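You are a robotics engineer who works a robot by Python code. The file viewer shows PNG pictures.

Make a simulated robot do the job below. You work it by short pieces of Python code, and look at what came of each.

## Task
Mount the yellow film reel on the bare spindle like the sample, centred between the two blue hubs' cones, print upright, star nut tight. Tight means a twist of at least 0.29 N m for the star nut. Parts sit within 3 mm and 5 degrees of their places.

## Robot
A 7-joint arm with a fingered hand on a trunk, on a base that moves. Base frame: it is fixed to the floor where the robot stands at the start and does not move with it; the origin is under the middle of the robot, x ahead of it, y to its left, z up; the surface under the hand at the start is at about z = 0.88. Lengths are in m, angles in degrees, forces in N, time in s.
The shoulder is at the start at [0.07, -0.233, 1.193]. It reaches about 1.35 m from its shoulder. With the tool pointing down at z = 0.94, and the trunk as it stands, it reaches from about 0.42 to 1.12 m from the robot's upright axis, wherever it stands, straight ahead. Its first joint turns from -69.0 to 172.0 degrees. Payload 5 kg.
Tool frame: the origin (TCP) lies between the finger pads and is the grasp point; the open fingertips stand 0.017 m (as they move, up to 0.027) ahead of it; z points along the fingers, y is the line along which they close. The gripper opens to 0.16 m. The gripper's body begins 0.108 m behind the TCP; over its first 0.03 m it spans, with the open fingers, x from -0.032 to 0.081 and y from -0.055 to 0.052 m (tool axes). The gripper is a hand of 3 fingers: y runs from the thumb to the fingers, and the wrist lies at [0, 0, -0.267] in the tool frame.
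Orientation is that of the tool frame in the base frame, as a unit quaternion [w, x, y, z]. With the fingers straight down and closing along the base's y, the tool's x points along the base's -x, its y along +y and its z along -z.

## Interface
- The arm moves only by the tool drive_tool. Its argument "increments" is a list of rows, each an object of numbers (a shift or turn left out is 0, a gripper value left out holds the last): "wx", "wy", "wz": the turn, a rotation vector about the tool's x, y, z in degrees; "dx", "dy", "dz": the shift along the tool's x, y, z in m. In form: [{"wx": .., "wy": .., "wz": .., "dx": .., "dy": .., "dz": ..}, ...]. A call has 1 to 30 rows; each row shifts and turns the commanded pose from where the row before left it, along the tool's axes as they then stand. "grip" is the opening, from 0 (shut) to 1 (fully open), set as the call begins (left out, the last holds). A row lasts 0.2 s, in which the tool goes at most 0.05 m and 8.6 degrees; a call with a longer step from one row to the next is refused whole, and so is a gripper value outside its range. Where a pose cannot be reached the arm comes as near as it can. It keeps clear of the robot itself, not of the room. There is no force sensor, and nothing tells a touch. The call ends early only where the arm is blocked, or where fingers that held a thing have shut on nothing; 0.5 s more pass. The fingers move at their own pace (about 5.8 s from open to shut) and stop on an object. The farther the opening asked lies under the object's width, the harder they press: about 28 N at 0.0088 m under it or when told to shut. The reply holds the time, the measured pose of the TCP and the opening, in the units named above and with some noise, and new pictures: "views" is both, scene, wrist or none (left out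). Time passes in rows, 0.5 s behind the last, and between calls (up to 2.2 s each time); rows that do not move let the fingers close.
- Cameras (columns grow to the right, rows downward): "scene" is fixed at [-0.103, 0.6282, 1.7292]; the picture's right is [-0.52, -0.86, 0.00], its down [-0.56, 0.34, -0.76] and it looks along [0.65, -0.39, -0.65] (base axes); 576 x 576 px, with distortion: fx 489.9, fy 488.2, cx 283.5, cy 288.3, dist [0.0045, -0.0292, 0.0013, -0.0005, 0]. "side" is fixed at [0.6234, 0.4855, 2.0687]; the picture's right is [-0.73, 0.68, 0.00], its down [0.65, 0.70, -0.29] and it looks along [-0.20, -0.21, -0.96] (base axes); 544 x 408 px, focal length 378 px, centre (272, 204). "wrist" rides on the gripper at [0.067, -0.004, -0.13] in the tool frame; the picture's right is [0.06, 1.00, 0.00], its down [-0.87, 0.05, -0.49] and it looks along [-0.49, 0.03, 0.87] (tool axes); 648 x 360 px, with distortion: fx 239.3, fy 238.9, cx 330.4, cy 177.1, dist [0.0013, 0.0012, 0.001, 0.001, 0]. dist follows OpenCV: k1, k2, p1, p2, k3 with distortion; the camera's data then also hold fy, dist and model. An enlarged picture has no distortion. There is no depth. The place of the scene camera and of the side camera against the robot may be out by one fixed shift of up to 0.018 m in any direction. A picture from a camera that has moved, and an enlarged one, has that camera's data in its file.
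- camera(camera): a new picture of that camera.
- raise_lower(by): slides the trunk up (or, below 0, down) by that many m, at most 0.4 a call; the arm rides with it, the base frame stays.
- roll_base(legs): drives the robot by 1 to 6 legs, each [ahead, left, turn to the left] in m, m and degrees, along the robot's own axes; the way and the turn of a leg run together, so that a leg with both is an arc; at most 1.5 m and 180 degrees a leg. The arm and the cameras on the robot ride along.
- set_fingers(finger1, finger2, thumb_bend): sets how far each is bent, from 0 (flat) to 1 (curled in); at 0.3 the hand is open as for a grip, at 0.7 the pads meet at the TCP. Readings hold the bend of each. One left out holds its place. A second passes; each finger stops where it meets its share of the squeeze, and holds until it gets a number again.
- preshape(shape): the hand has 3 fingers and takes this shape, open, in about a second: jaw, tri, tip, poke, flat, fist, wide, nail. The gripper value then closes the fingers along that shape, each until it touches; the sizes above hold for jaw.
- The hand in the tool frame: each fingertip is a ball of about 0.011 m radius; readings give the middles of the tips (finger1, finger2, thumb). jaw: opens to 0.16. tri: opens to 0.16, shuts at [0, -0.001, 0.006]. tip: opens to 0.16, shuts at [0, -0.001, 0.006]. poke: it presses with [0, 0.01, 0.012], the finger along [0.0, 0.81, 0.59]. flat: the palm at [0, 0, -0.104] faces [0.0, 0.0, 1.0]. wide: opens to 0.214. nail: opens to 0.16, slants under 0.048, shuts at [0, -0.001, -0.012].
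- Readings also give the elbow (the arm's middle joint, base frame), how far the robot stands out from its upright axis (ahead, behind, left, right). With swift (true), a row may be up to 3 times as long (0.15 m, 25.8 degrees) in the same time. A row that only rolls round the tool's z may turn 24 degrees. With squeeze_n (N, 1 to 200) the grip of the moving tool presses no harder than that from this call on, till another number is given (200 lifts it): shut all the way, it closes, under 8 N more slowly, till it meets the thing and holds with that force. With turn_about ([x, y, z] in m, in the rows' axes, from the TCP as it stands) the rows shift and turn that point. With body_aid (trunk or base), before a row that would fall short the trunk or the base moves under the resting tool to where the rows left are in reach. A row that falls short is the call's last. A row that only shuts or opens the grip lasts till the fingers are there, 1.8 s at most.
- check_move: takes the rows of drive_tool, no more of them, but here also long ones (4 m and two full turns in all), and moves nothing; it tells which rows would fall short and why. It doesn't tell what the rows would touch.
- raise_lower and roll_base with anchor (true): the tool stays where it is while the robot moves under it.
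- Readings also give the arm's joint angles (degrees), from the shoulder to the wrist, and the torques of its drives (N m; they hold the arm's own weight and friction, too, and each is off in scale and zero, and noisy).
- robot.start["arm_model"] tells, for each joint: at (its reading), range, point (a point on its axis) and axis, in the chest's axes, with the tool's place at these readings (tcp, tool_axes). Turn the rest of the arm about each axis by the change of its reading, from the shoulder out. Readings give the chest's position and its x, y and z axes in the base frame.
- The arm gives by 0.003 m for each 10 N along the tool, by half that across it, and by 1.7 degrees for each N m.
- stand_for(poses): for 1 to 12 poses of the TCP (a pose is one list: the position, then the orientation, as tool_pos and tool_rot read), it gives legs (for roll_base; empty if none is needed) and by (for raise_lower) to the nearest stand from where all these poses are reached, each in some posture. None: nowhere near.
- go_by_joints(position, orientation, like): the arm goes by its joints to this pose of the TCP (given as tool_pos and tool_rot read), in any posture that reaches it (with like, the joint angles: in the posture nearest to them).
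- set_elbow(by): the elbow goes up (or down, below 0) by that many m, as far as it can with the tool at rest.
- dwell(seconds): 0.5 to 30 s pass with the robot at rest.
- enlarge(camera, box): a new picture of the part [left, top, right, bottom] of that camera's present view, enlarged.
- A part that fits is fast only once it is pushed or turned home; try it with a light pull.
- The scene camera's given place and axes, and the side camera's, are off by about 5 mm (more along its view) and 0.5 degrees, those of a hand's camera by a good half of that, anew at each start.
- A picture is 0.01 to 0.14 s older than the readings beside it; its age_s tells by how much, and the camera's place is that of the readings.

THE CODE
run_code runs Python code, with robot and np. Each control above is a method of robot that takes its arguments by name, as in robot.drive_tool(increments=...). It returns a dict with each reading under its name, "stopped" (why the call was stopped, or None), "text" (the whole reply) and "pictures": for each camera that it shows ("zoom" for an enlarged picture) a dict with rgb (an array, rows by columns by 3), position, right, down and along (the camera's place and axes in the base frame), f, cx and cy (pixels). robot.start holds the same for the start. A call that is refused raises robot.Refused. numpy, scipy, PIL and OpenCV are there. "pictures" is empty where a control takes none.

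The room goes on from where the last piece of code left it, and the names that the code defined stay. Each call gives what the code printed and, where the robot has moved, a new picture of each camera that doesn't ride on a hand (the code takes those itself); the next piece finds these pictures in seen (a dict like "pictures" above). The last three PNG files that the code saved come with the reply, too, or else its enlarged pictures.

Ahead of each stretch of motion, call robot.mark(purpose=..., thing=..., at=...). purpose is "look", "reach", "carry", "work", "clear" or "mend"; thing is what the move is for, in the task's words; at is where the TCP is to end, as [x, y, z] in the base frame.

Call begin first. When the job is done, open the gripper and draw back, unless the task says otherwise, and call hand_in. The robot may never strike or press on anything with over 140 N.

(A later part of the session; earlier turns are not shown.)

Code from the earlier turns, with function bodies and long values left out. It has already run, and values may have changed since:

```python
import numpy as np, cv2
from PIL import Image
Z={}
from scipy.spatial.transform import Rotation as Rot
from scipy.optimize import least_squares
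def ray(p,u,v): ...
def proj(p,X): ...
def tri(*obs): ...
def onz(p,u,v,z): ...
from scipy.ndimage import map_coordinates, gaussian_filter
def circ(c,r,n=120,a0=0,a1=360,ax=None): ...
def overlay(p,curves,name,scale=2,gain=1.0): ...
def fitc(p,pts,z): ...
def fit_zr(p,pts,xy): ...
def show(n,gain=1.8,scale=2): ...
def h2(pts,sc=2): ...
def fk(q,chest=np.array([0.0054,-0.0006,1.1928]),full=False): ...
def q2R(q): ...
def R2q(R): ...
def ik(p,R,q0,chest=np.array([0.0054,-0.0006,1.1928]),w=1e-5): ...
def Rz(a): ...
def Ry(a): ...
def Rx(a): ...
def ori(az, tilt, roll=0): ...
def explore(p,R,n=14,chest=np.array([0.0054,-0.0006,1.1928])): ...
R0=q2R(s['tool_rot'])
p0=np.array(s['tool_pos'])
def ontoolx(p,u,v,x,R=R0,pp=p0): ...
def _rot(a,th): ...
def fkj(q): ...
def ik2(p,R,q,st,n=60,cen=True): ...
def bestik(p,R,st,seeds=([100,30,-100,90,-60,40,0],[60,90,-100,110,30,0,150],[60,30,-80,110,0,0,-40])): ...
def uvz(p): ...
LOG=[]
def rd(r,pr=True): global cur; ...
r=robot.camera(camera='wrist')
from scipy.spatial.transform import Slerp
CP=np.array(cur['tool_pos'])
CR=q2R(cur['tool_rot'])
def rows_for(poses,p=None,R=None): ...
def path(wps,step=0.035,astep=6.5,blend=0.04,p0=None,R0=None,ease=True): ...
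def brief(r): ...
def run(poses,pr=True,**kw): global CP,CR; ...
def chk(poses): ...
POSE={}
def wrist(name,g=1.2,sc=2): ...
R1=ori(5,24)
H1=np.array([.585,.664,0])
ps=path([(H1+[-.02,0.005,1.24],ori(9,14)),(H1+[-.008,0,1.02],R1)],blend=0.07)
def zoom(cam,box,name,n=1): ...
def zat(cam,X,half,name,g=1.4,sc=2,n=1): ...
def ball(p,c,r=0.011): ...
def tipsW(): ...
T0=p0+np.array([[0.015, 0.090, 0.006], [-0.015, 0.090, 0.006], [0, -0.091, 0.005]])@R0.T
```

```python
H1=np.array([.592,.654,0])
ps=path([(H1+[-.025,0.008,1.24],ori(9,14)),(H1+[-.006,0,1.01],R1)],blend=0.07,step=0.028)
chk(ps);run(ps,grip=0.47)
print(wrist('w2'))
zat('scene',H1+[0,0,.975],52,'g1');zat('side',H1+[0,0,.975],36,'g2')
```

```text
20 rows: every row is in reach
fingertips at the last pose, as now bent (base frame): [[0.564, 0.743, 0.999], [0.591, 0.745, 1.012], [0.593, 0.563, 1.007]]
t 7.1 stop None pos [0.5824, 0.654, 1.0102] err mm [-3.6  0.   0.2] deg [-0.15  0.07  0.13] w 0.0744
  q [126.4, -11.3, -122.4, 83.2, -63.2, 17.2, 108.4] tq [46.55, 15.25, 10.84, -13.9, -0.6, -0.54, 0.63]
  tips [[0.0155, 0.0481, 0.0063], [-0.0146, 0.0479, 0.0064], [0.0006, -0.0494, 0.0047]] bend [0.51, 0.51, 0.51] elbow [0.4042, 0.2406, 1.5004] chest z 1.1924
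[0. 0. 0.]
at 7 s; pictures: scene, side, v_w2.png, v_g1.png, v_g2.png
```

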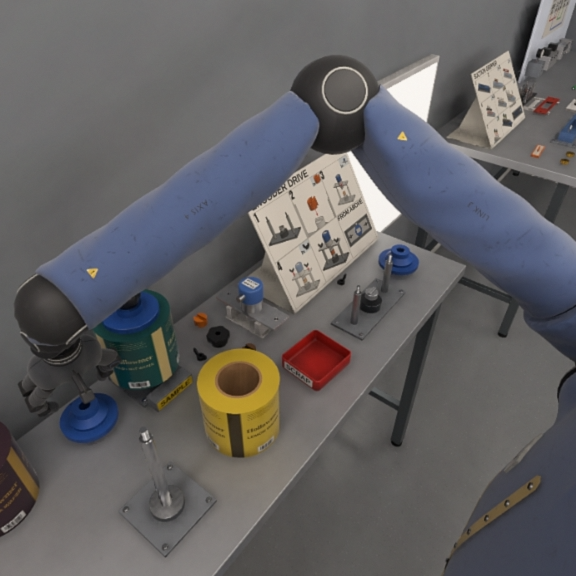

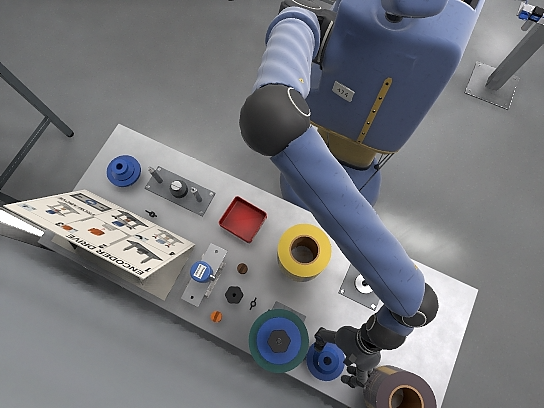

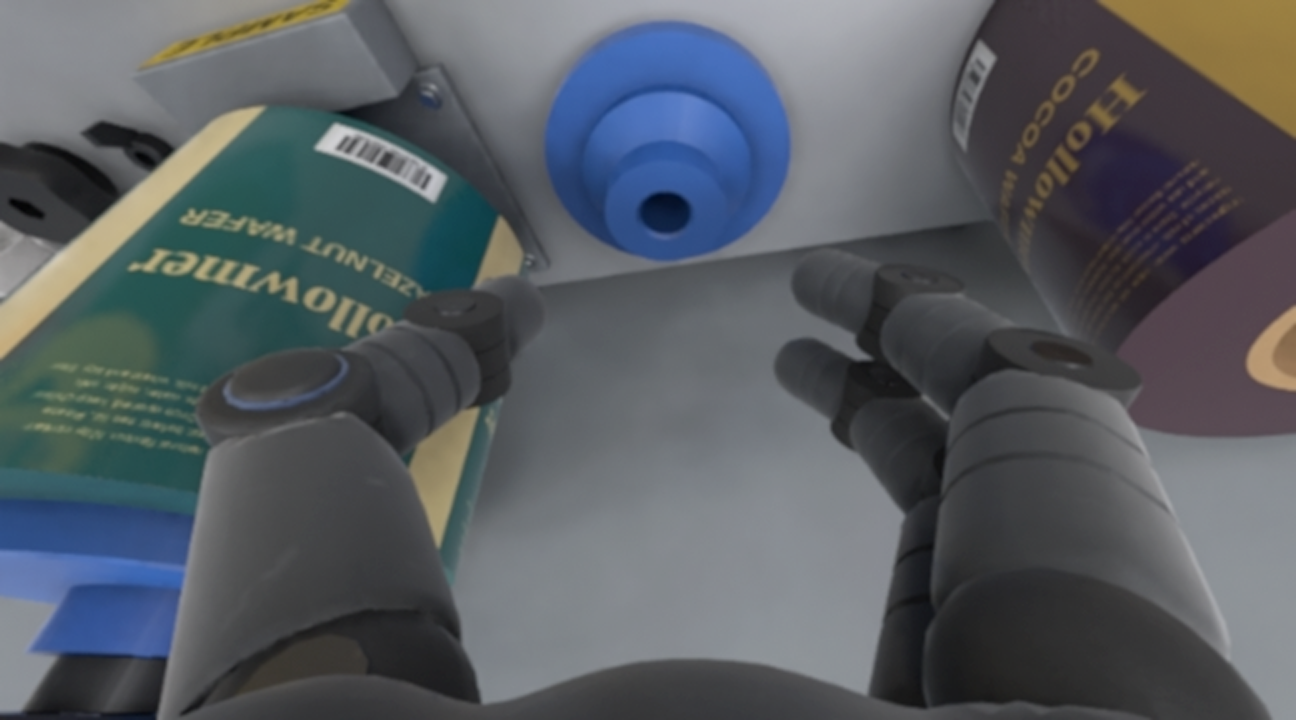

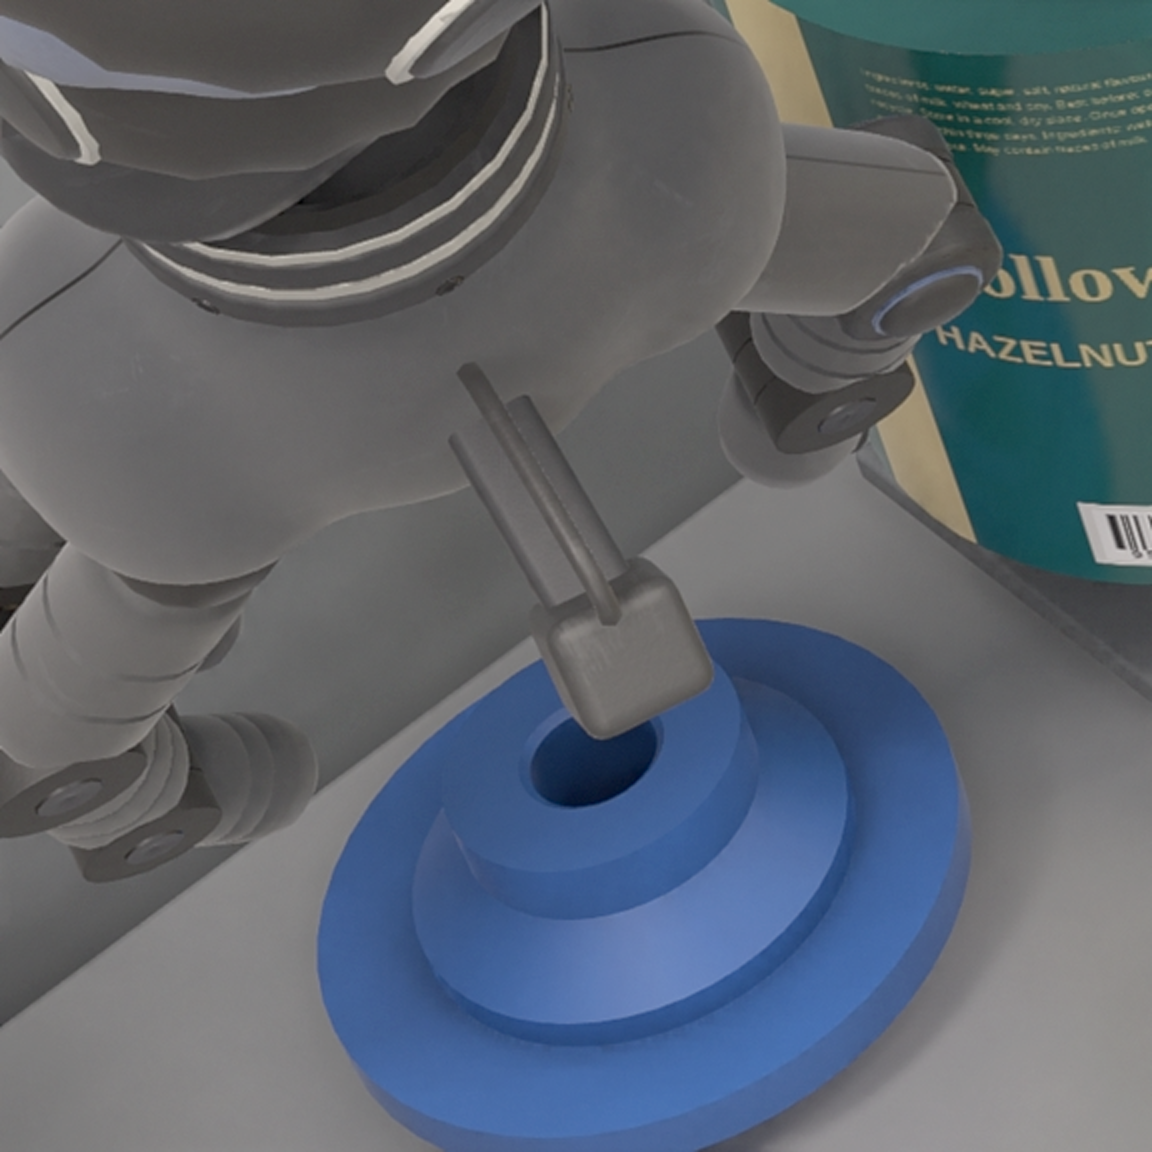

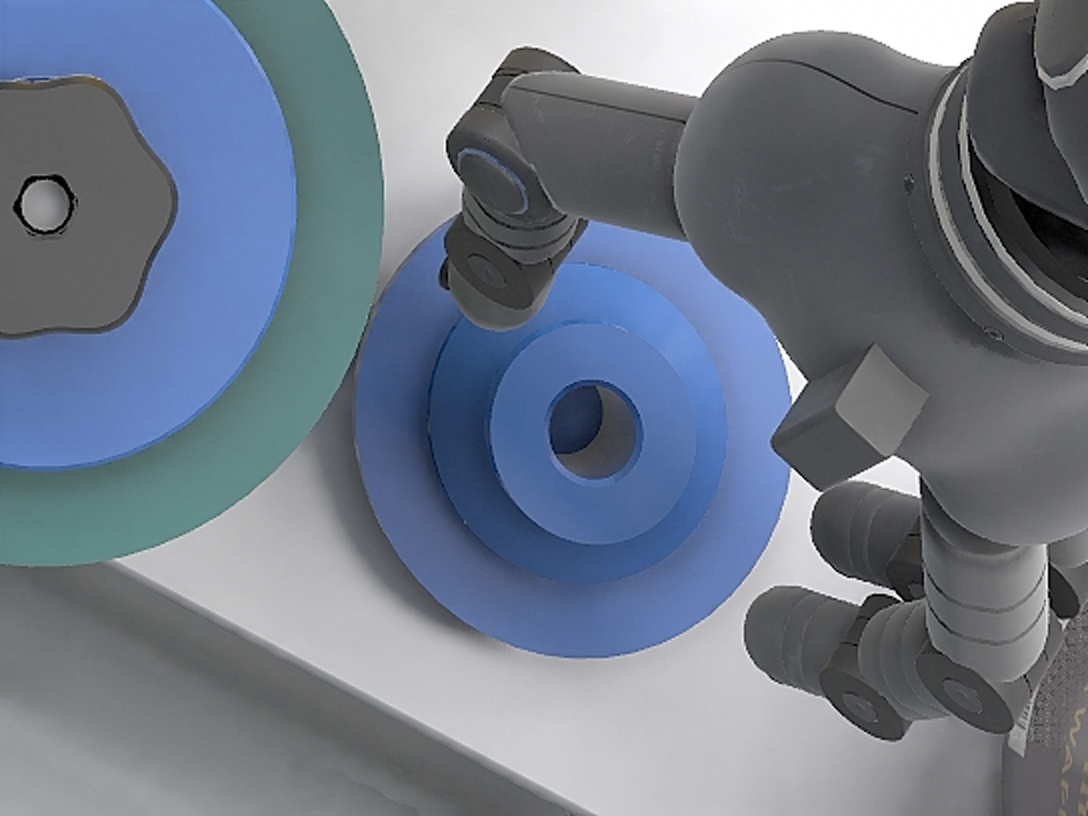

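```python
def meas(): return np.array(cur['tool_pos']),q2R(cur['tool_rot'])
pm,Rm=meas()
tw=tipsW()
t1=tri(('g1',*h2([(252,775)])[0]),('g2',*h2([(859,530)])[0]));t3=tri(('g1',*h2([(785,425)])[0]),('g2',*h2([(498,282)])[0]))
print(t1,tw[0]-t1[0]);print(t3,tw[2]-t3[0])
# side-camera offset at the hand
o,d=ray(Z['g2'],*h2([(498,282)])[0]);offs=tw[2]-(o+d*((tw[2]-o)@d));print(offs)
def ontool(p,u,v,k,val,off):
    o,d=ray(Z[p],u,v);o=Rm.T@(o+off-pm);d=Rm.T@d;return o+d*(val-o[k])/d[k]
for uv in [(875,345),(928,398),(890,455),(836,402),(771,438),(823,491),(810,382)]:
    print(uv,[ontool('g2',*h2([uv])[0],1,y,offs) for y in (-.01,0,.01)])
zat('side',pm+Rm@[-.03,0,-.13]-offs,26,'g3',g=1.8)
zat('scene',pm+Rm@[-.0,0,-.15],70,'g4',g=1.8)
```

```text
(array([0.5574, 0.7117, 1.0012]), [0.0034, 0.0034]) [ 0.0091 -0.0109 -0.0032]
(array([0.5802, 0.6176, 1.0059]), [0.0027, 0.0027]) [ 0.008  -0.0127 -0.0001]
[ 0.0075 -0.0152 -0.0022]
(875, 345) [array([-0.036 , -0.01  , -0.1642]), array([-0.0126,  0.    , -0.1205]), array([ 0.0108,  0.01  , -0.0767])]
(928, 398) [array([-0.0661, -0.01  , -0.2192]), array([-0.0444,  0.    , -0.1785]), array([-0.0226,  0.01  , -0.1378])]
(890, 455) [array([-0.0788, -0.01  , -0.2176]), array([-0.0577,  0.    , -0.1767]), array([-0.0367,  0.01  , -0.1359])]
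(836, 402) [array([-0.0497, -0.01  , -0.1622]), array([-0.027 ,  0.    , -0.1184]), array([-0.0044,  0.01  , -0.0745])]
(771, 438) [array([-0.0499, -0.01  , -0.1327]), array([-0.0272,  0.    , -0.0871]), array([-0.0046,  0.01  , -0.0416])]
(823, 491) [array([-0.0793, -0.01  , -0.1904]), array([-0.0584,  0.    , -0.1481]), array([-0.0374,  0.01  , -0.1057])]
(810, 382) [array([-0.0362, -0.01  , -0.1349]), array([-0.0128,  0.    , -0.0895]), array([ 0.0106,  0.01  , -0.0441])]
at 7 s; pictures: v_g3.png, v_g4.png
```

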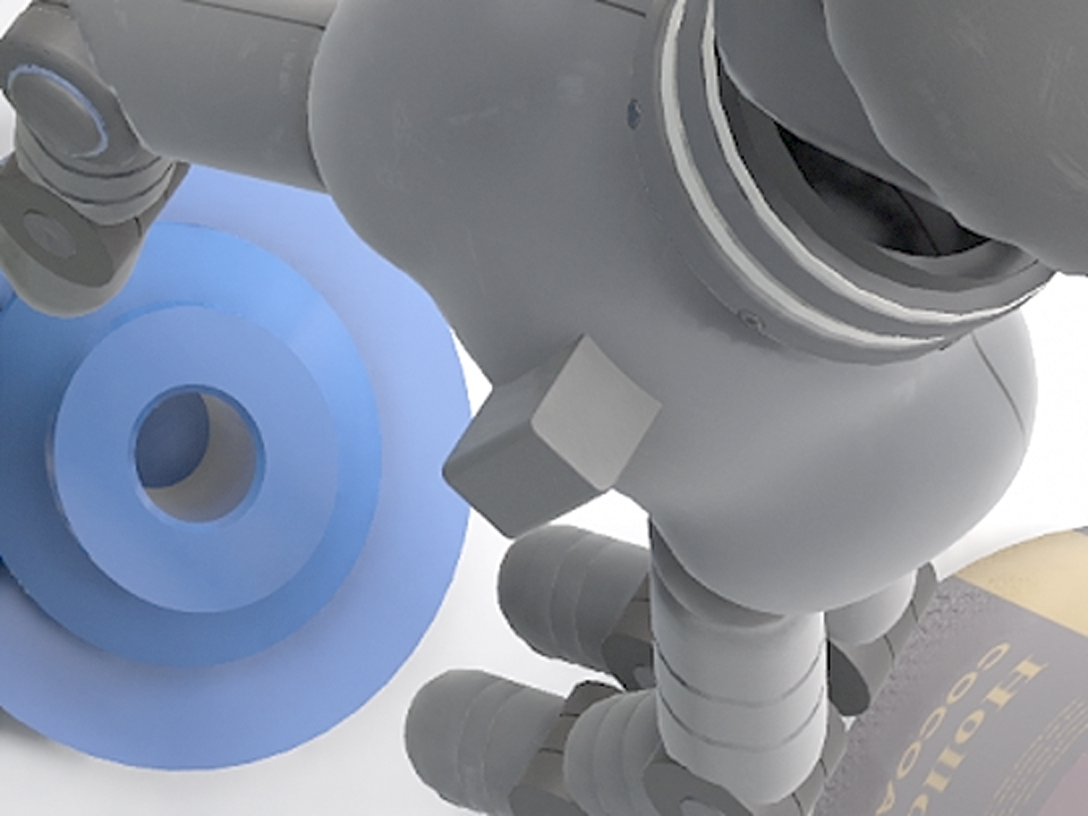

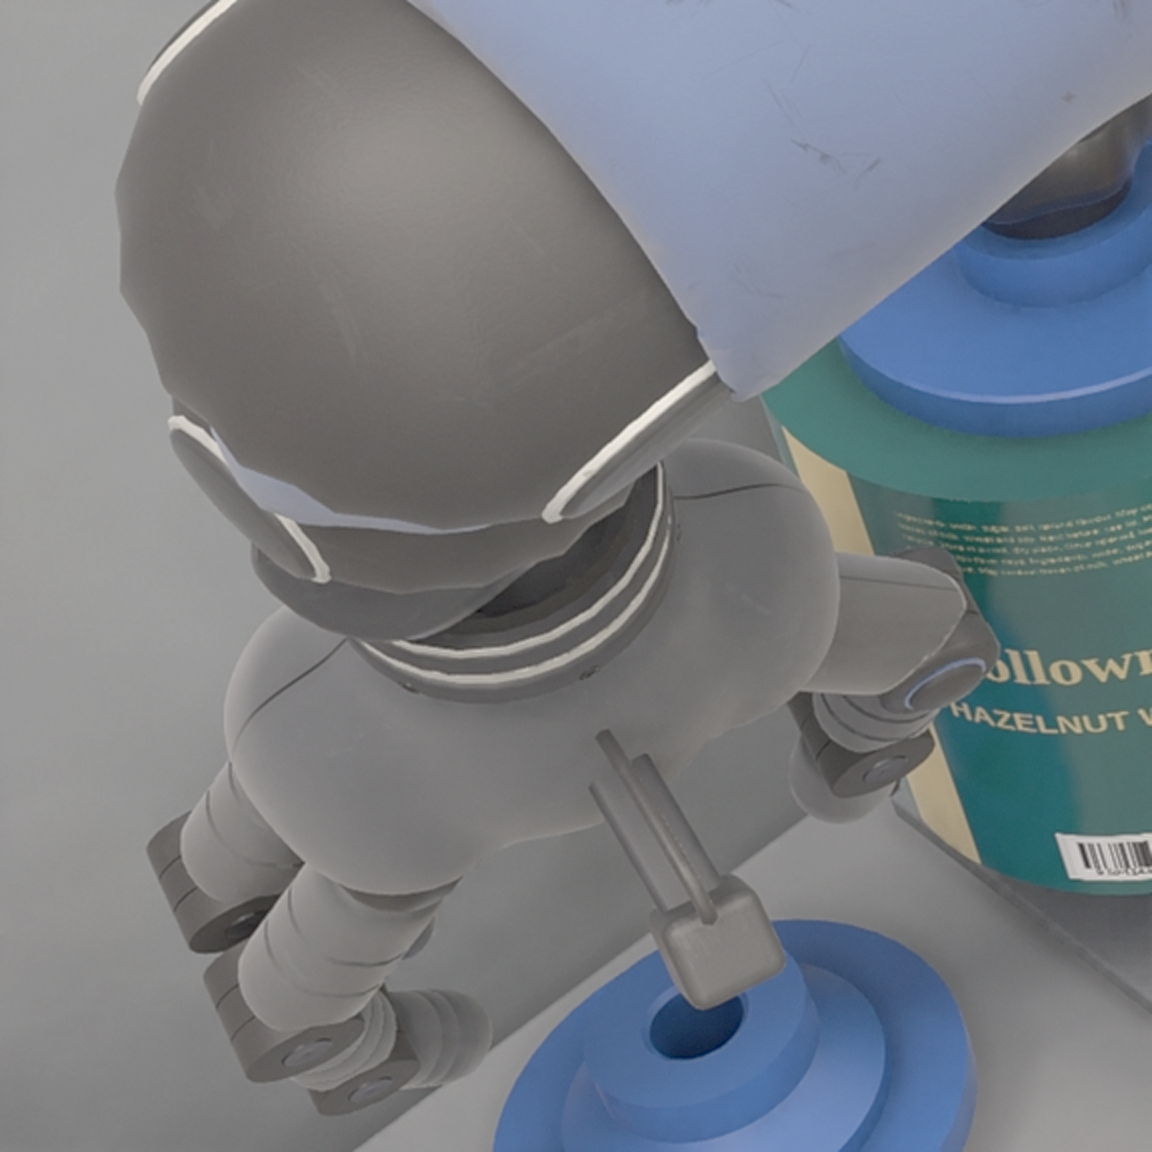

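```python
HUBP=[(0,.025),(.015,.025),(.0151,.055),(.027,.055),(.0271,.0372),(.033,.0372),(.046,.025),(.0605,.025)]
HUBC=[(.0605,.025),(.046,.025),(.033,.0372),(.027,.055),(.016,.055),(.059,.0106),(0,.025),(0.0015,.0106)]
def inside(P,prof,bore):
    zs=np.array([a for a,b in prof]);rs=np.array([b for a,b in prof]);r=np.hypot(P[...,0],P[...,1]);z=P[...,2]
    return (z>zs[0]+4e-4)&(z<zs[-1]-4e-4)&(r<np.minimum(np.interp(z-4e-4,zs,rs),np.interp(z+4e-4,zs,rs))-4e-4)&(r>bore+.0017)
def edges(name,p,Xa,Xb,rng,thr=4,sig=1.0):
    key='_g%g'%sig
    if key not in Z[name]: Z[name][key]=gaussian_filter(255*(Z[name]['rgb']/255.)**.7,(sig,sig,0))
    im=Z[name][key];a=proj(p,Xa);t=proj(p,Xb)-a;t/=np.linalg.norm(t,axis=1)[:,None];n=np.c_[-t[:,1],t[:,0]]
    ss=np.arange(-rng-1,rng+1.01,.25);Q=a[:,None]+n[:,None]*ss[None,:,None]
    I=np.stack([np.mean([map_coordinates(im[...,c],[Q[...,1]+k*t[:,None,1],Q[...,0]+k*t[:,None,0]],order=1,mode='nearest') for k in(-1,0,1)],0) for c in range(3)],-1)
    G=np.linalg.norm(I[:,8:]-I[:,:-8],axis=2);j=G.argmax(1);g=G.max(1);H,W=im.shape[:2]
    ok=(g>thr)&(j>0)&(j<G.shape[1]-1)&(a[:,0]>3)&(a[:,0]<W-4)&(a[:,1]>3)&(a[:,1]<H-4)
    return a+n*ss[4:-4][j][:,None],n,ok
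def revpts(circles,n=90):
    t=np.linspace(0,2*np.pi,n,endpoint=False)
    f=lambda t:np.concatenate([np.c_[r*np.cos(t),r*np.sin(t),0*t+z] for z,r in circles])
    return f(t),f(t+.01)
def vis(L,camL,prof,bore):
    d=camL-L;d/=np.linalg.norm(d,axis=1)[:,None];P=L[:,None]+d[:,None]*np.arange(.001,.2,.001)[None,:,None]
    return ~inside(P,prof,bore).any(1)
CAL={'scene':np.r_[.008,-.010,-.002,0,0,0],'side':np.r_[.008,-.015,-.002,0,0,0],'wrist':np.zeros(6)}
def camof(name):
    pos=Z[name]['position']
    return 'scene' if abs(pos[2]-1.7292)<1e-4 else 'side' if abs(pos[2]-2.0687)<1e-4 else 'wrist'
def C(name,cal=None):
    p={k:v for k,v in Z[name].items()};k=camof(name);c=(cal or CAL)[k];M=np.c_[p['right'],p['down'],p['along']]
    if k=='wrist': p['position']=p['position']+M@c[:3];M=M@Rot.from_rotvec(c[3:]).as_matrix()
    else: p['position']=p['position']+c[:3];M=Rot.from_rotvec(c[3:]).as_matrix()@M
    p['right'],p['down'],p['along']=M.T;return p
def fitrev(names,c,Rb=np.eye(3),circles=HUBC,prof=HUBP,bore=.0106,free=(0,1,2),mm=(4,2.5,1.5,1),draw=True,mask=None):
    x=np.r_[c,0,0];La,Lb=revpts(circles);free=list(free)
    RR=lambda x:Rot.from_rotvec([x[3],x[4],0]).as_matrix()@Rb
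    for m in mm:
        obs=[]
        for nm in names:
            p=C(nm);R=RR(x);v=vis(La,R.T@(p['position']-x[:3]),prof,bore);sc=p['f']/((x[:3]-p['position'])@p['along'])/1000
            if mask is not None: v&=mask(nm,p,La@R.T+x[:3])
            e,n,ok=edges(nm,p,La@R.T+x[:3],Lb@R.T+x[:3],max(2,m*sc));ok&=v;obs.append((p,La[ok],e[ok],n[ok],sc))
        def f(y):
            xx=x.copy();xx[free]=y;R=RR(xx)
            return np.concatenate([((proj(p,L@R.T+xx[:3])-e)*n).sum(1)/sc for p,L,e,n,sc in obs])
        r=least_squares(f,x[free],loss='cauchy',f_scale=m*.25,x_scale=1e-3);x[free]=r.x
    if draw:
        for nm,o in zip(names,obs):overlay(o[0],[o[1]@RR(x).T+x[:3]],'o_'+nm,gain=1.3)
    print(names,'c',x[:3].round(4),'tilt',np.degrees(x[3:]).round(2),'n',len(r.fun),'med mm',np.median(abs(r.fun)).round(2))
    return x[:3].copy(),RR(x)
fitrev(['w2'],[.593,.653,.88])
fitrev(['w2'],[.593,.653,.88],free=range(5))
fitrev(['a1','g2'],[.593,.653,.88],free=range(5));
overlay(C('w2'),[ball('w2',t) for t in tipsW()],'o1',gain=1.3)
```

```text
['w2'] c [0.5955 0.6548 0.8755] tilt [0. 0.] n 378 med mm 0.24
['w2'] c [0.5946 0.6546 0.8757] tilt [-0.18  0.77] n 378 med mm 0.25
['a1', 'g2'] c [0.5935 0.6539 0.8787] tilt [ 0.88 -0.11] n 799 med mm 0.27
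at 7 s; pictures: o_a1.png, o_g2.png, o1.png
```

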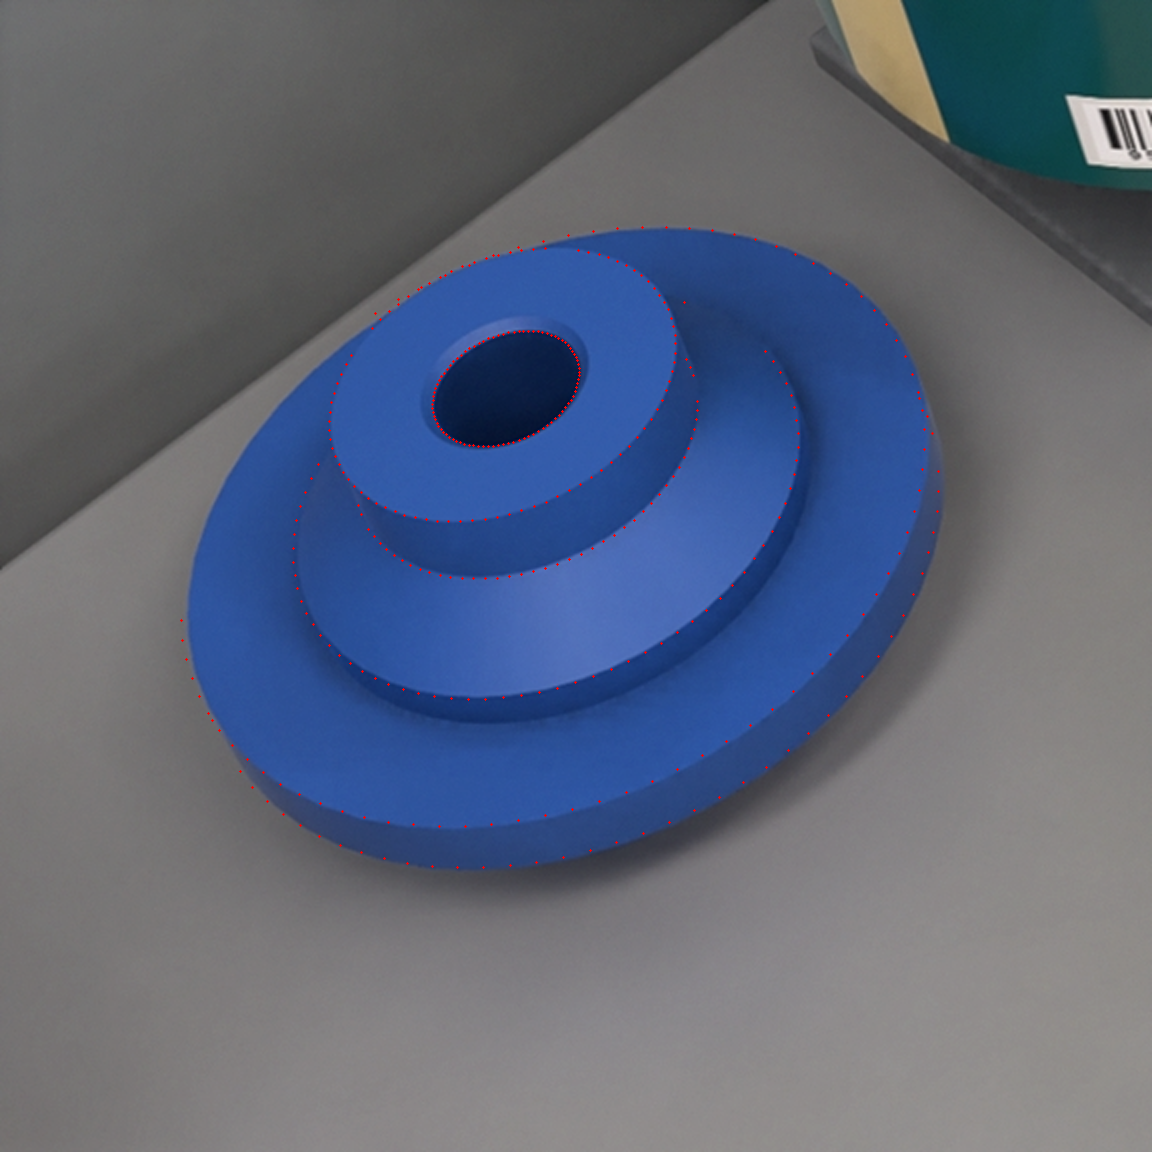

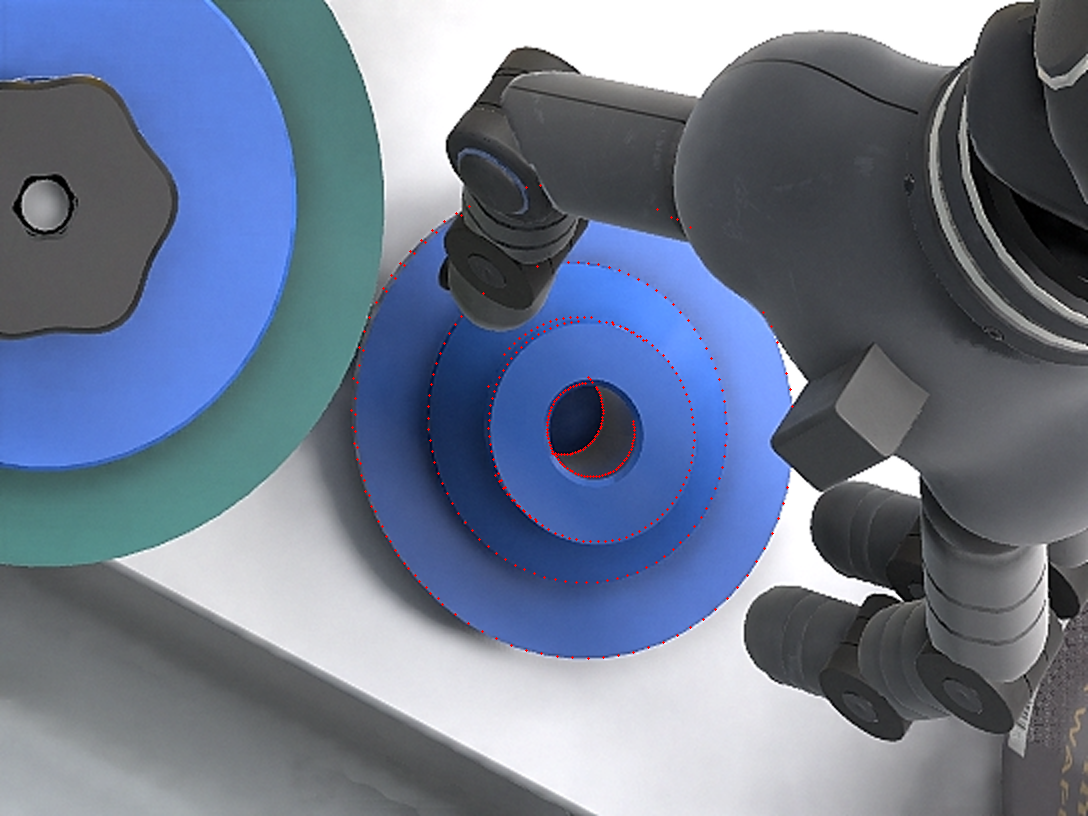

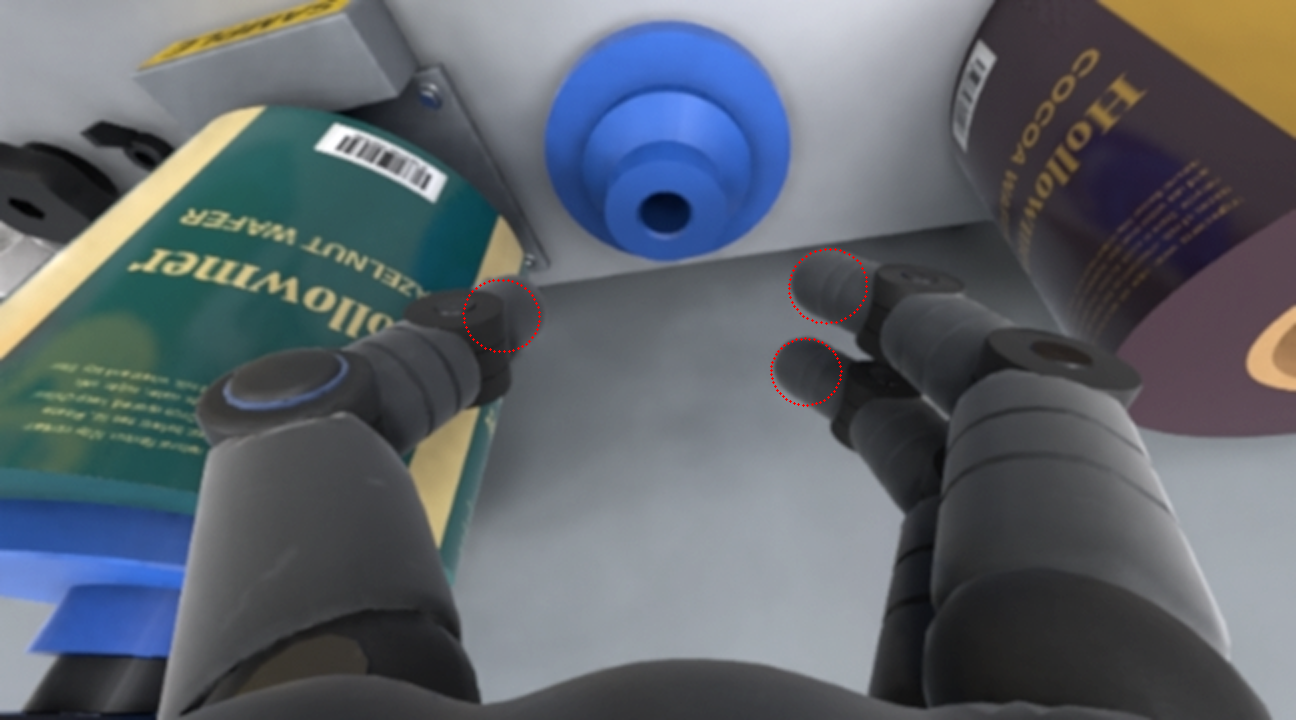

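```python
TZ=0.878
SPP=[(0,.03),(.021,.03),(.0211,.01),(.216,.01),(.2161,.006),(.237,.006)]
SPC=[(.021,.0298),(.215,.01),(.237,.0057)]
SAP=[(.049,.075),(.189,.075),(.1891,.055),(.202,.055),(.2021,.025),(.217,.025),(.2171,.019),(.228,.019),(.2281,.03),(.247,.03)]
SAC=[(.049,.075),(.189,.075),(.2005,.055)]
YP=[(0,.075),(.14,.075)];YC=[(0,.075),(.14,.075),(.14,.038),(0,.038)]
OBJ={'hub1':dict(xy=np.array([.5935,.6539]),prof=HUBP,ck='hub',bore=.0106,im=['a1','g2','z5','w1','w2']),
'hub2':dict(xy=np.array([.6656,-.2113]),prof=HUBP,ck='hub',bore=.0106,im=['z4','z6']),
'sample':dict(xy=np.array([.6506,.5158]),prof=SAP,ck='sa',bore=-1,im=['a2','z1','z5','w1','w2']),
'reel':dict(xy=np.array([.436,.395]),prof=YP,ck='y',bore=.037,im=['z2','b2']),
'spin':dict(xy=np.array([.352,.5835]),prof=SPP,ck='sp',bore=-1,im=['z3','b1'])}
CIR={'hub':np.array(HUBC),'sa':np.array(SAC),'y':np.array(YC),'sp':np.array(SPC)};CIR0={k:v.copy() for k,v in CIR.items()}
open_t=np.array([[0.015, 0.090, 0.0064], [-0.015, 0.090, 0.0064], [0, -0.091, 0.0047]]);t47=np.array([[.015,.048,.0064],[-.015,.048,.0064],[0,-.0492,.0047]])
# (image, pose id, tool point, pixel at 2x)
TIPO=[('h1','w0',open_t[0],(304,1019)),('h1','w0',open_t[2],(884,863)),('h3','w1',open_t[0],(259,1054)),('h3','w1',open_t[2],(953,657)),
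('g1','w2',t47[0],(252,775)),('g1','w2',t47[2],(785,425)),('g2','w2',t47[0],(859,530)),('g2','w2',t47[1],(793,636)),('g2','w2',t47[2],(498,280)),
('w2','w2',t47[0],(830,286)),('w2','w2',t47[1],(809,372)),('w2','w2',t47[2],(505,314))]
POSE['w0']=(p0,R0,None);POSE['w1']=POSE['h3']
PD={}
def CP_(nm,cal=None,pd=None):
    p=C(nm,cal);d=(pd if pd is not None else PD).get(nm)
    if d is not None and camof(nm)=='wrist':
        Rr=Rot.from_rotvec(d[3:]).as_matrix();t=POSE[nm][0];p['position']=t+d[:3]+Rr@(p['position']-t)
        for k in('right','down','along'):p[k]=Rr@p[k]
    return p
def bundle(mms=(5,3,1.5,1)):
    global TZ
    pids=sorted({t[1] for t in TIPO}|{n for o in OBJ.values() for n in o['im'] if camof(n)=='wrist'})
    for k in pids:PD.setdefault(k,np.zeros(6))
    for m in mms:
        obs=[]
        for on,o in OBJ.items():
            La,Lb=revpts(CIR[o['ck']],48);idx=np.repeat(np.arange(len(CIR[o['ck']])),48);c=np.r_[o['xy'],TZ];an=np.arctan2(La[:,1],La[:,0])
            for nm in o['im']:
                p=CP_(nm);sc=p['f']/((c+[0,0,.05]-p['position'])@p['along'])/1000
                e,n,ok=edges(nm,p,La+c,Lb+c,max(1.5,m*sc));ok&=vis(La,p['position']-c,o['prof'],o['bore'])&((La+c-p['position'])@p['along']>.03)
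                if ok.sum(): obs.append((on,nm,idx[ok],an[ok],e[ok],n[ok],max(1,m*sc*.3)))
        def unpack(x):
            cal={'scene':x[0:6],'side':x[6:12],'wrist':x[12:18]};i=19;xy={};ci={};pd={}
            for on in OBJ:xy[on]=x[i:i+2];i+=2
            for k in CIR:ci[k]=x[i:i+CIR[k].size].reshape(-1,2);i+=CIR[k].size
            for k in pids:pd[k]=x[i:i+6];i+=6
            return cal,x[18],xy,ci,pd
        def f(x,rep=False):
            cal,tz,xy,ci,pd=unpack(x);res=[];cams={}
            for on,nm,idx,an,e,n,fs in obs:
                p=cams.get(nm) or cams.setdefault(nm,CP_(nm,cal,pd));zr=ci[OBJ[on]['ck']][idx]
                X=np.c_[xy[on][0]+zr[:,1]*np.cos(an),xy[on][1]+zr[:,1]*np.sin(an),tz+zr[:,0]];r=((proj(p,X)-e)*n).sum(1)
                if rep:print(on,nm,len(r),np.median(abs(r)).round(2),end='; ')
                res.append(np.sign(r)*fs*np.sqrt(np.log1p((r/fs)**2))/1.2)
            for nm,pid,T,uv in TIPO:
                p=CP_(nm,cal,pd);d=pd[pid];X=POSE[pid][0]+d[:3]+Rot.from_rotvec(d[3:]).as_matrix()@POSE[pid][1]@T
                r=proj(p,X)[0]-h2([uv])[0];res.append(r/(0.7 if camof(nm)=='wrist' else 1.2))
                if rep:print(nm,r.round(1),end='; ')
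            res+=[(cal['scene'][:3]-cal['side'][:3])/.006,cal['scene'][:3]/.012,cal['scene'][3:]/.007,cal['side'][3:]/.007,cal['wrist'][:3]/.002,cal['wrist'][3:]/.004]
            for k in ci:res.append(((ci[k]-CIR0[k])/[.001,.0003]).ravel())
            res.append(np.array([ci['y'][0,0],ci['y'][3,0]])/.0003)
            for k in pd:res.append(pd[k]/[.0012,.0012,.0008,.002,.002,.002])
            return np.concatenate(res)
        x0=np.concatenate([CAL['scene'],CAL['side'],CAL['wrist'],[TZ]]+[o['xy'] for o in OBJ.values()]+[CIR[k].ravel() for k in CIR]+[PD[k] for k in pids])
        r=least_squares(f,x0,x_scale=1e-3,max_nfev=8);cal,TZ,xy,ci,pd=unpack(r.x);CAL.update(cal);CIR.update(ci);PD.update(pd)
        for on in OBJ:OBJ[on]['xy']=xy[on]
    f(r.x,True);print('\n',CAL,TZ,xy,CIR,PD)
bundle()
```

```text
hub1 a1 223 0.06; hub1 g2 199 0.22; hub1 z5 206 0.24; hub1 w1 188 0.49; hub1 w2 201 0.24; hub2 z4 212 0.19; hub2 z6 229 0.17; sample a2 72 0.15; sample z1 91 0.23; sample z5 94 0.25; sample w1 98 0.26; sample w2 28 0.25; reel z2 114 0.12; reel b2 137 0.09; spin z3 108 0.56; spin b1 124 0.32; h1 [0.6 1. ]; h1 [-0.4 -1.5]; h3 [ 0.5 -1. ]; h3 [-1.1 -0.3]; g1 [-4.7  0.8]; g1 [ 1.3 -4.2]; g2 [-0.2  0.1]; g2 [ 0.2 -0.6]; g2 [ 1.5 -2.2]; w2 [-1.2 -0.8]; w2 [-1.2 -1.8]; w2 [ 1.6 -0.3]; 
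 {'scene': array([ 0.0061, -0.0093, -0.0036, -0.0013, -0.0038,  0.0023]), 'side': array([ 0.0091, -0.0095, -0.0001, -0.0044, -0.0007,  0.0029]), 'wrist': array([-0.0014,  0.0004, -0.0017, -0.0061,  0.0024, -0.0016])} 0.8790462938462205 {'hub1': array([0.5948, 0.6541]), 'hub2': array([ 0.6711, -0.213 ]), 'sample': array([0.6531, 0.5173]), 'reel': array([0.4379, 0.395 ]), 'spin': array([0.3534, 0.5845])} {'hub': array([[ 0.0606,  0.025 ],
       [ 0.0464,  0.0249],
       [ 0.0335,  0.0371],
       [ 0.0265,  0.0551],
       [ 0.0152,  0.0549],
       [ 0.0591,  0.0106],
       [-0.    ,  0.025 ],
       [ 0.0015,  0.0106]]), 'sa': array([[0.049 , 0.075 ],
       [0.1894, 0.075 ],
       [0.2005, 0.055 ]]), 'y': array([[-0.0001,  0.0751],
       [ 0.1402,  0.0751],
       [ 0.1402,  0.038 ],
       [-0.    ,  0.0379]]), 'sp': array([[0.0206, 0.0292],
       [0.2164, 0.0091],
       [0.2362, 0.0052]])} {'w0': array([-0.    ,  0.0006, -0.0003,  0.0013,  0.0001, -0.0007]), 'w1': array([ 0.0001, -0.0007, -0.0001,  0.002 , -0.0011, -0.0006]), 'w2': array([-0.0002,  0.0002,  0.0005,  0.0001,  0.    ,  0.0003])}
at 7 s; pictures: none, as the robot has not moved
```

```python
def sync(rot=False):
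    global CP,CR
    CP=np.array(cur['tool_pos'])
    if rot: CR=q2R(cur['tool_rot'])
def hold(n=1,**kw): return run([(CP.copy(),CR.copy())]*n,**kw)
HUBC=[tuple(a) for a in CIR['hub']]
sync()
R1=Rz(5)@Rx(3)@ori(0,27);H1=np.r_[OBJ['hub1']['xy'],TZ]
G1=H1+[0,0,.0569]-R1@[0,.001,.0064];print(G1)
robot.mark(purpose="reach",thing="lower blue hub",at=G1.tolist())
run(path([(G1+[0,0,.025],R1),(G1,R1)],step=.018,blend=.01))
wrist('w3');zat('side',H1+[0,0,.06],34,'g2');zat('scene',H1+[0,0,.06],48,'g1')
c,_=fitrev(['w3'],H1,draw=False);print('tips rel hub',((tipsW()-c)@Rz(5)*1e3).round(1))
```

```text
[0.592  0.6525 0.9416]
t 8.7 stop None pos [0.5932, 0.6526, 0.9423] err mm [1.2 0.1 0.7] deg [-0.29  0.12 -0.1 ] w 0.0744
  q [121.3, -10.3, -123.3, 86.5, -60.8, 6.8, 112.2] tq [48.1, 12.01, 11.76, -11.73, -0.48, -0.8, 0.63]
  tips [[0.0155, 0.0481, 0.0063], [-0.0146, 0.0479, 0.0064], [0.0006, -0.0494, 0.0047]] bend [0.51, 0.51, 0.51] elbow [0.4351, 0.2371, 1.4622] chest z 1.1932
['w3'] c [0.5971 0.6548 0.8732] tilt [0. 0.] n 72 med mm 0.71
tips rel hub [[-14.9  46.8  58.8]
 [ 12.   45.9  72.3]
 [ -2.6 -51.   62.3]]
at 9 s; pictures: scene, side, v_w3.png, v_g2.png, v_g1.png
```

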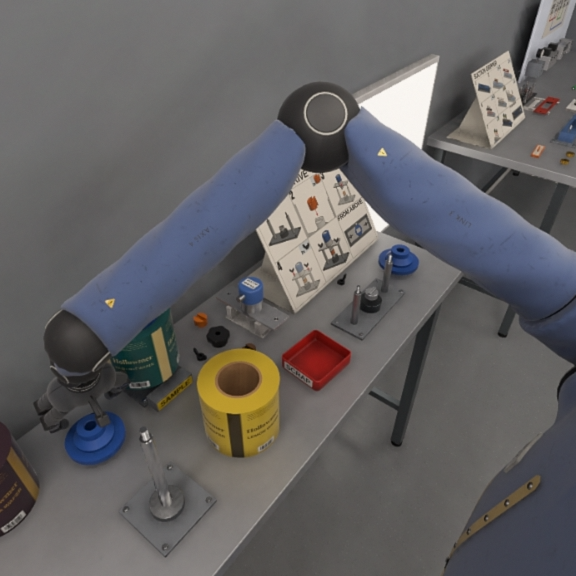

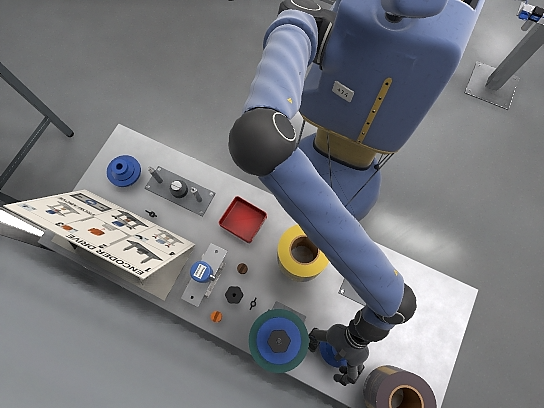

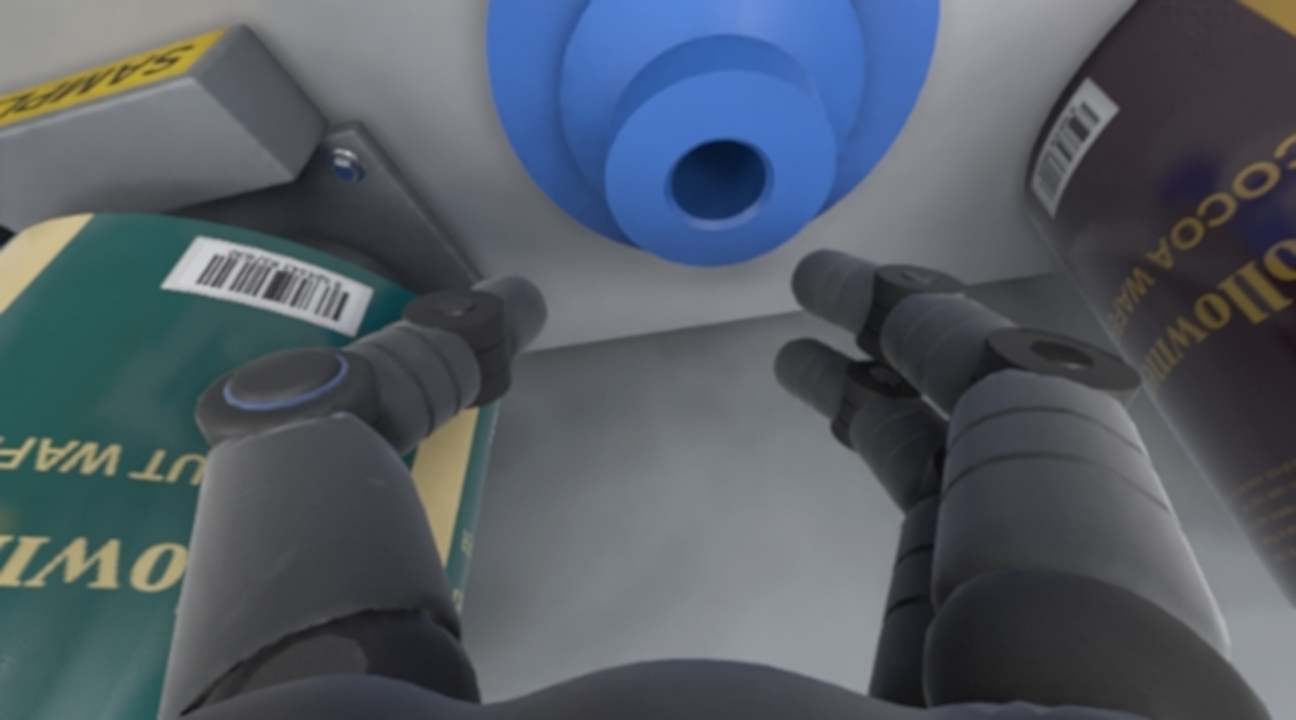

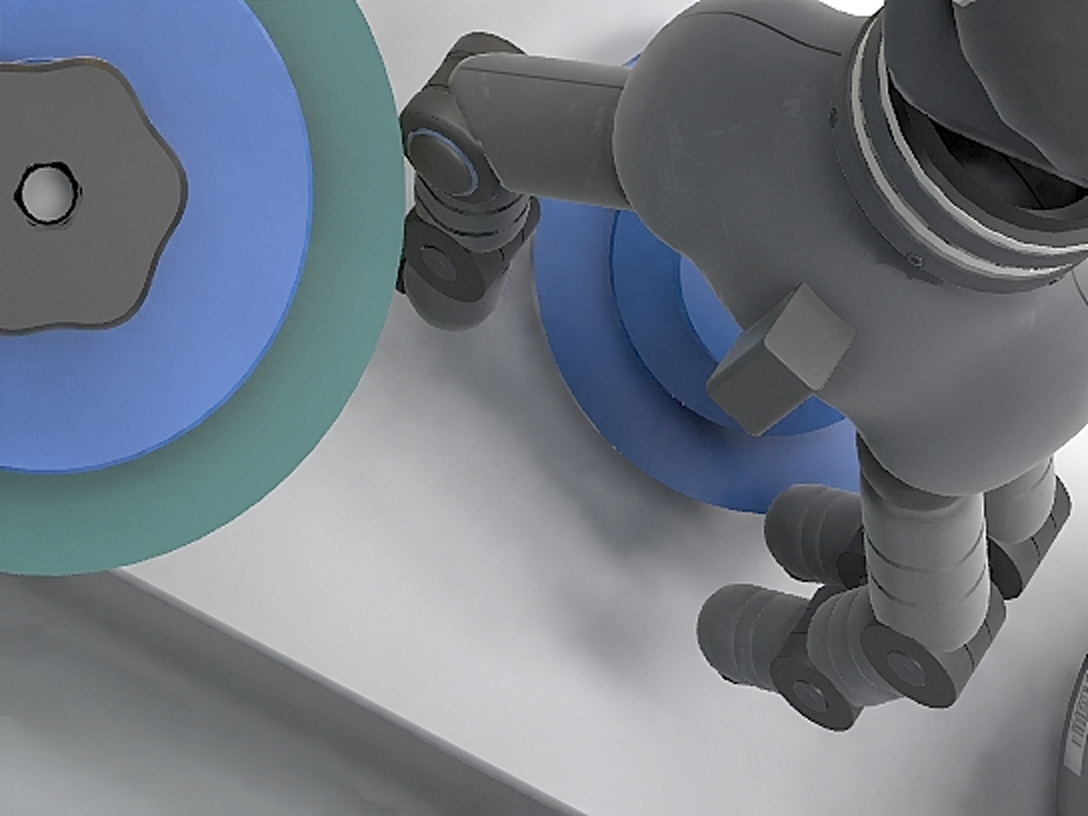

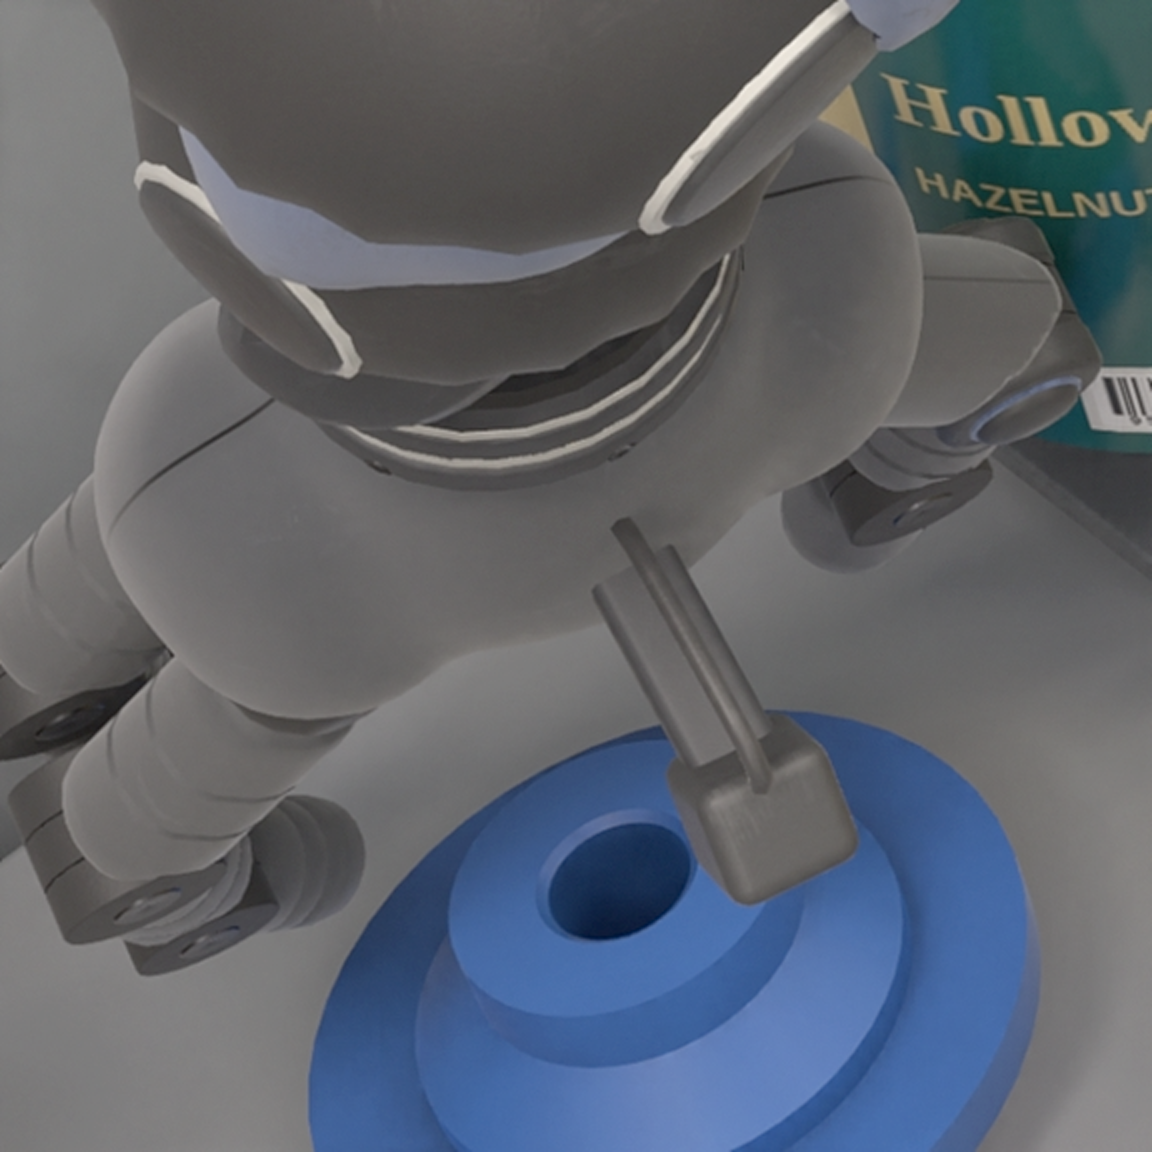

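```python
Z['g2b']=Z['g2'];Z['g1b']=Z['g1']
c=onz(C('w3'),*h2([(718,183)])[0],TZ+.06);print(c);c[2]=TZ
c,_=fitrev(['w3'],c,free=range(5))
zat('scene',c+[0,0,.04],48,'g5')
fitrev(['g5','g2b'],c,free=range(5),draw=False);c,_=fitrev(['g5','g2b','w3'],c,draw=False)
print('moved',c-H1)
d=np.abs(seen['scene']['rgb'].astype(float)/seen['scene']['rgb'].mean()-Z['scene']['rgb']/Z['scene']['rgb'].mean()).sum(2)
Image.fromarray(np.clip(d*150,0,255).astype(np.uint8)).resize((1152,1152)).save('d.png')
```

```text
[0.54   0.6565 0.939 ]
['w3'] c [0.5417 0.6569 0.8779] tilt [-0.1  -0.09] n 291 med mm 0.14
['g5', 'g2b'] c [0.5424 0.6557 0.8792] tilt [-0.01  0.32] n 534 med mm 0.15
['g5', 'g2b', 'w3'] c [0.5427 0.6557 0.8792] tilt [0. 0.] n 637 med mm 0.22
moved [-0.0522  0.0017  0.0002]
at 9 s; pictures: o_w3.png, v_g5.png, d.png
```

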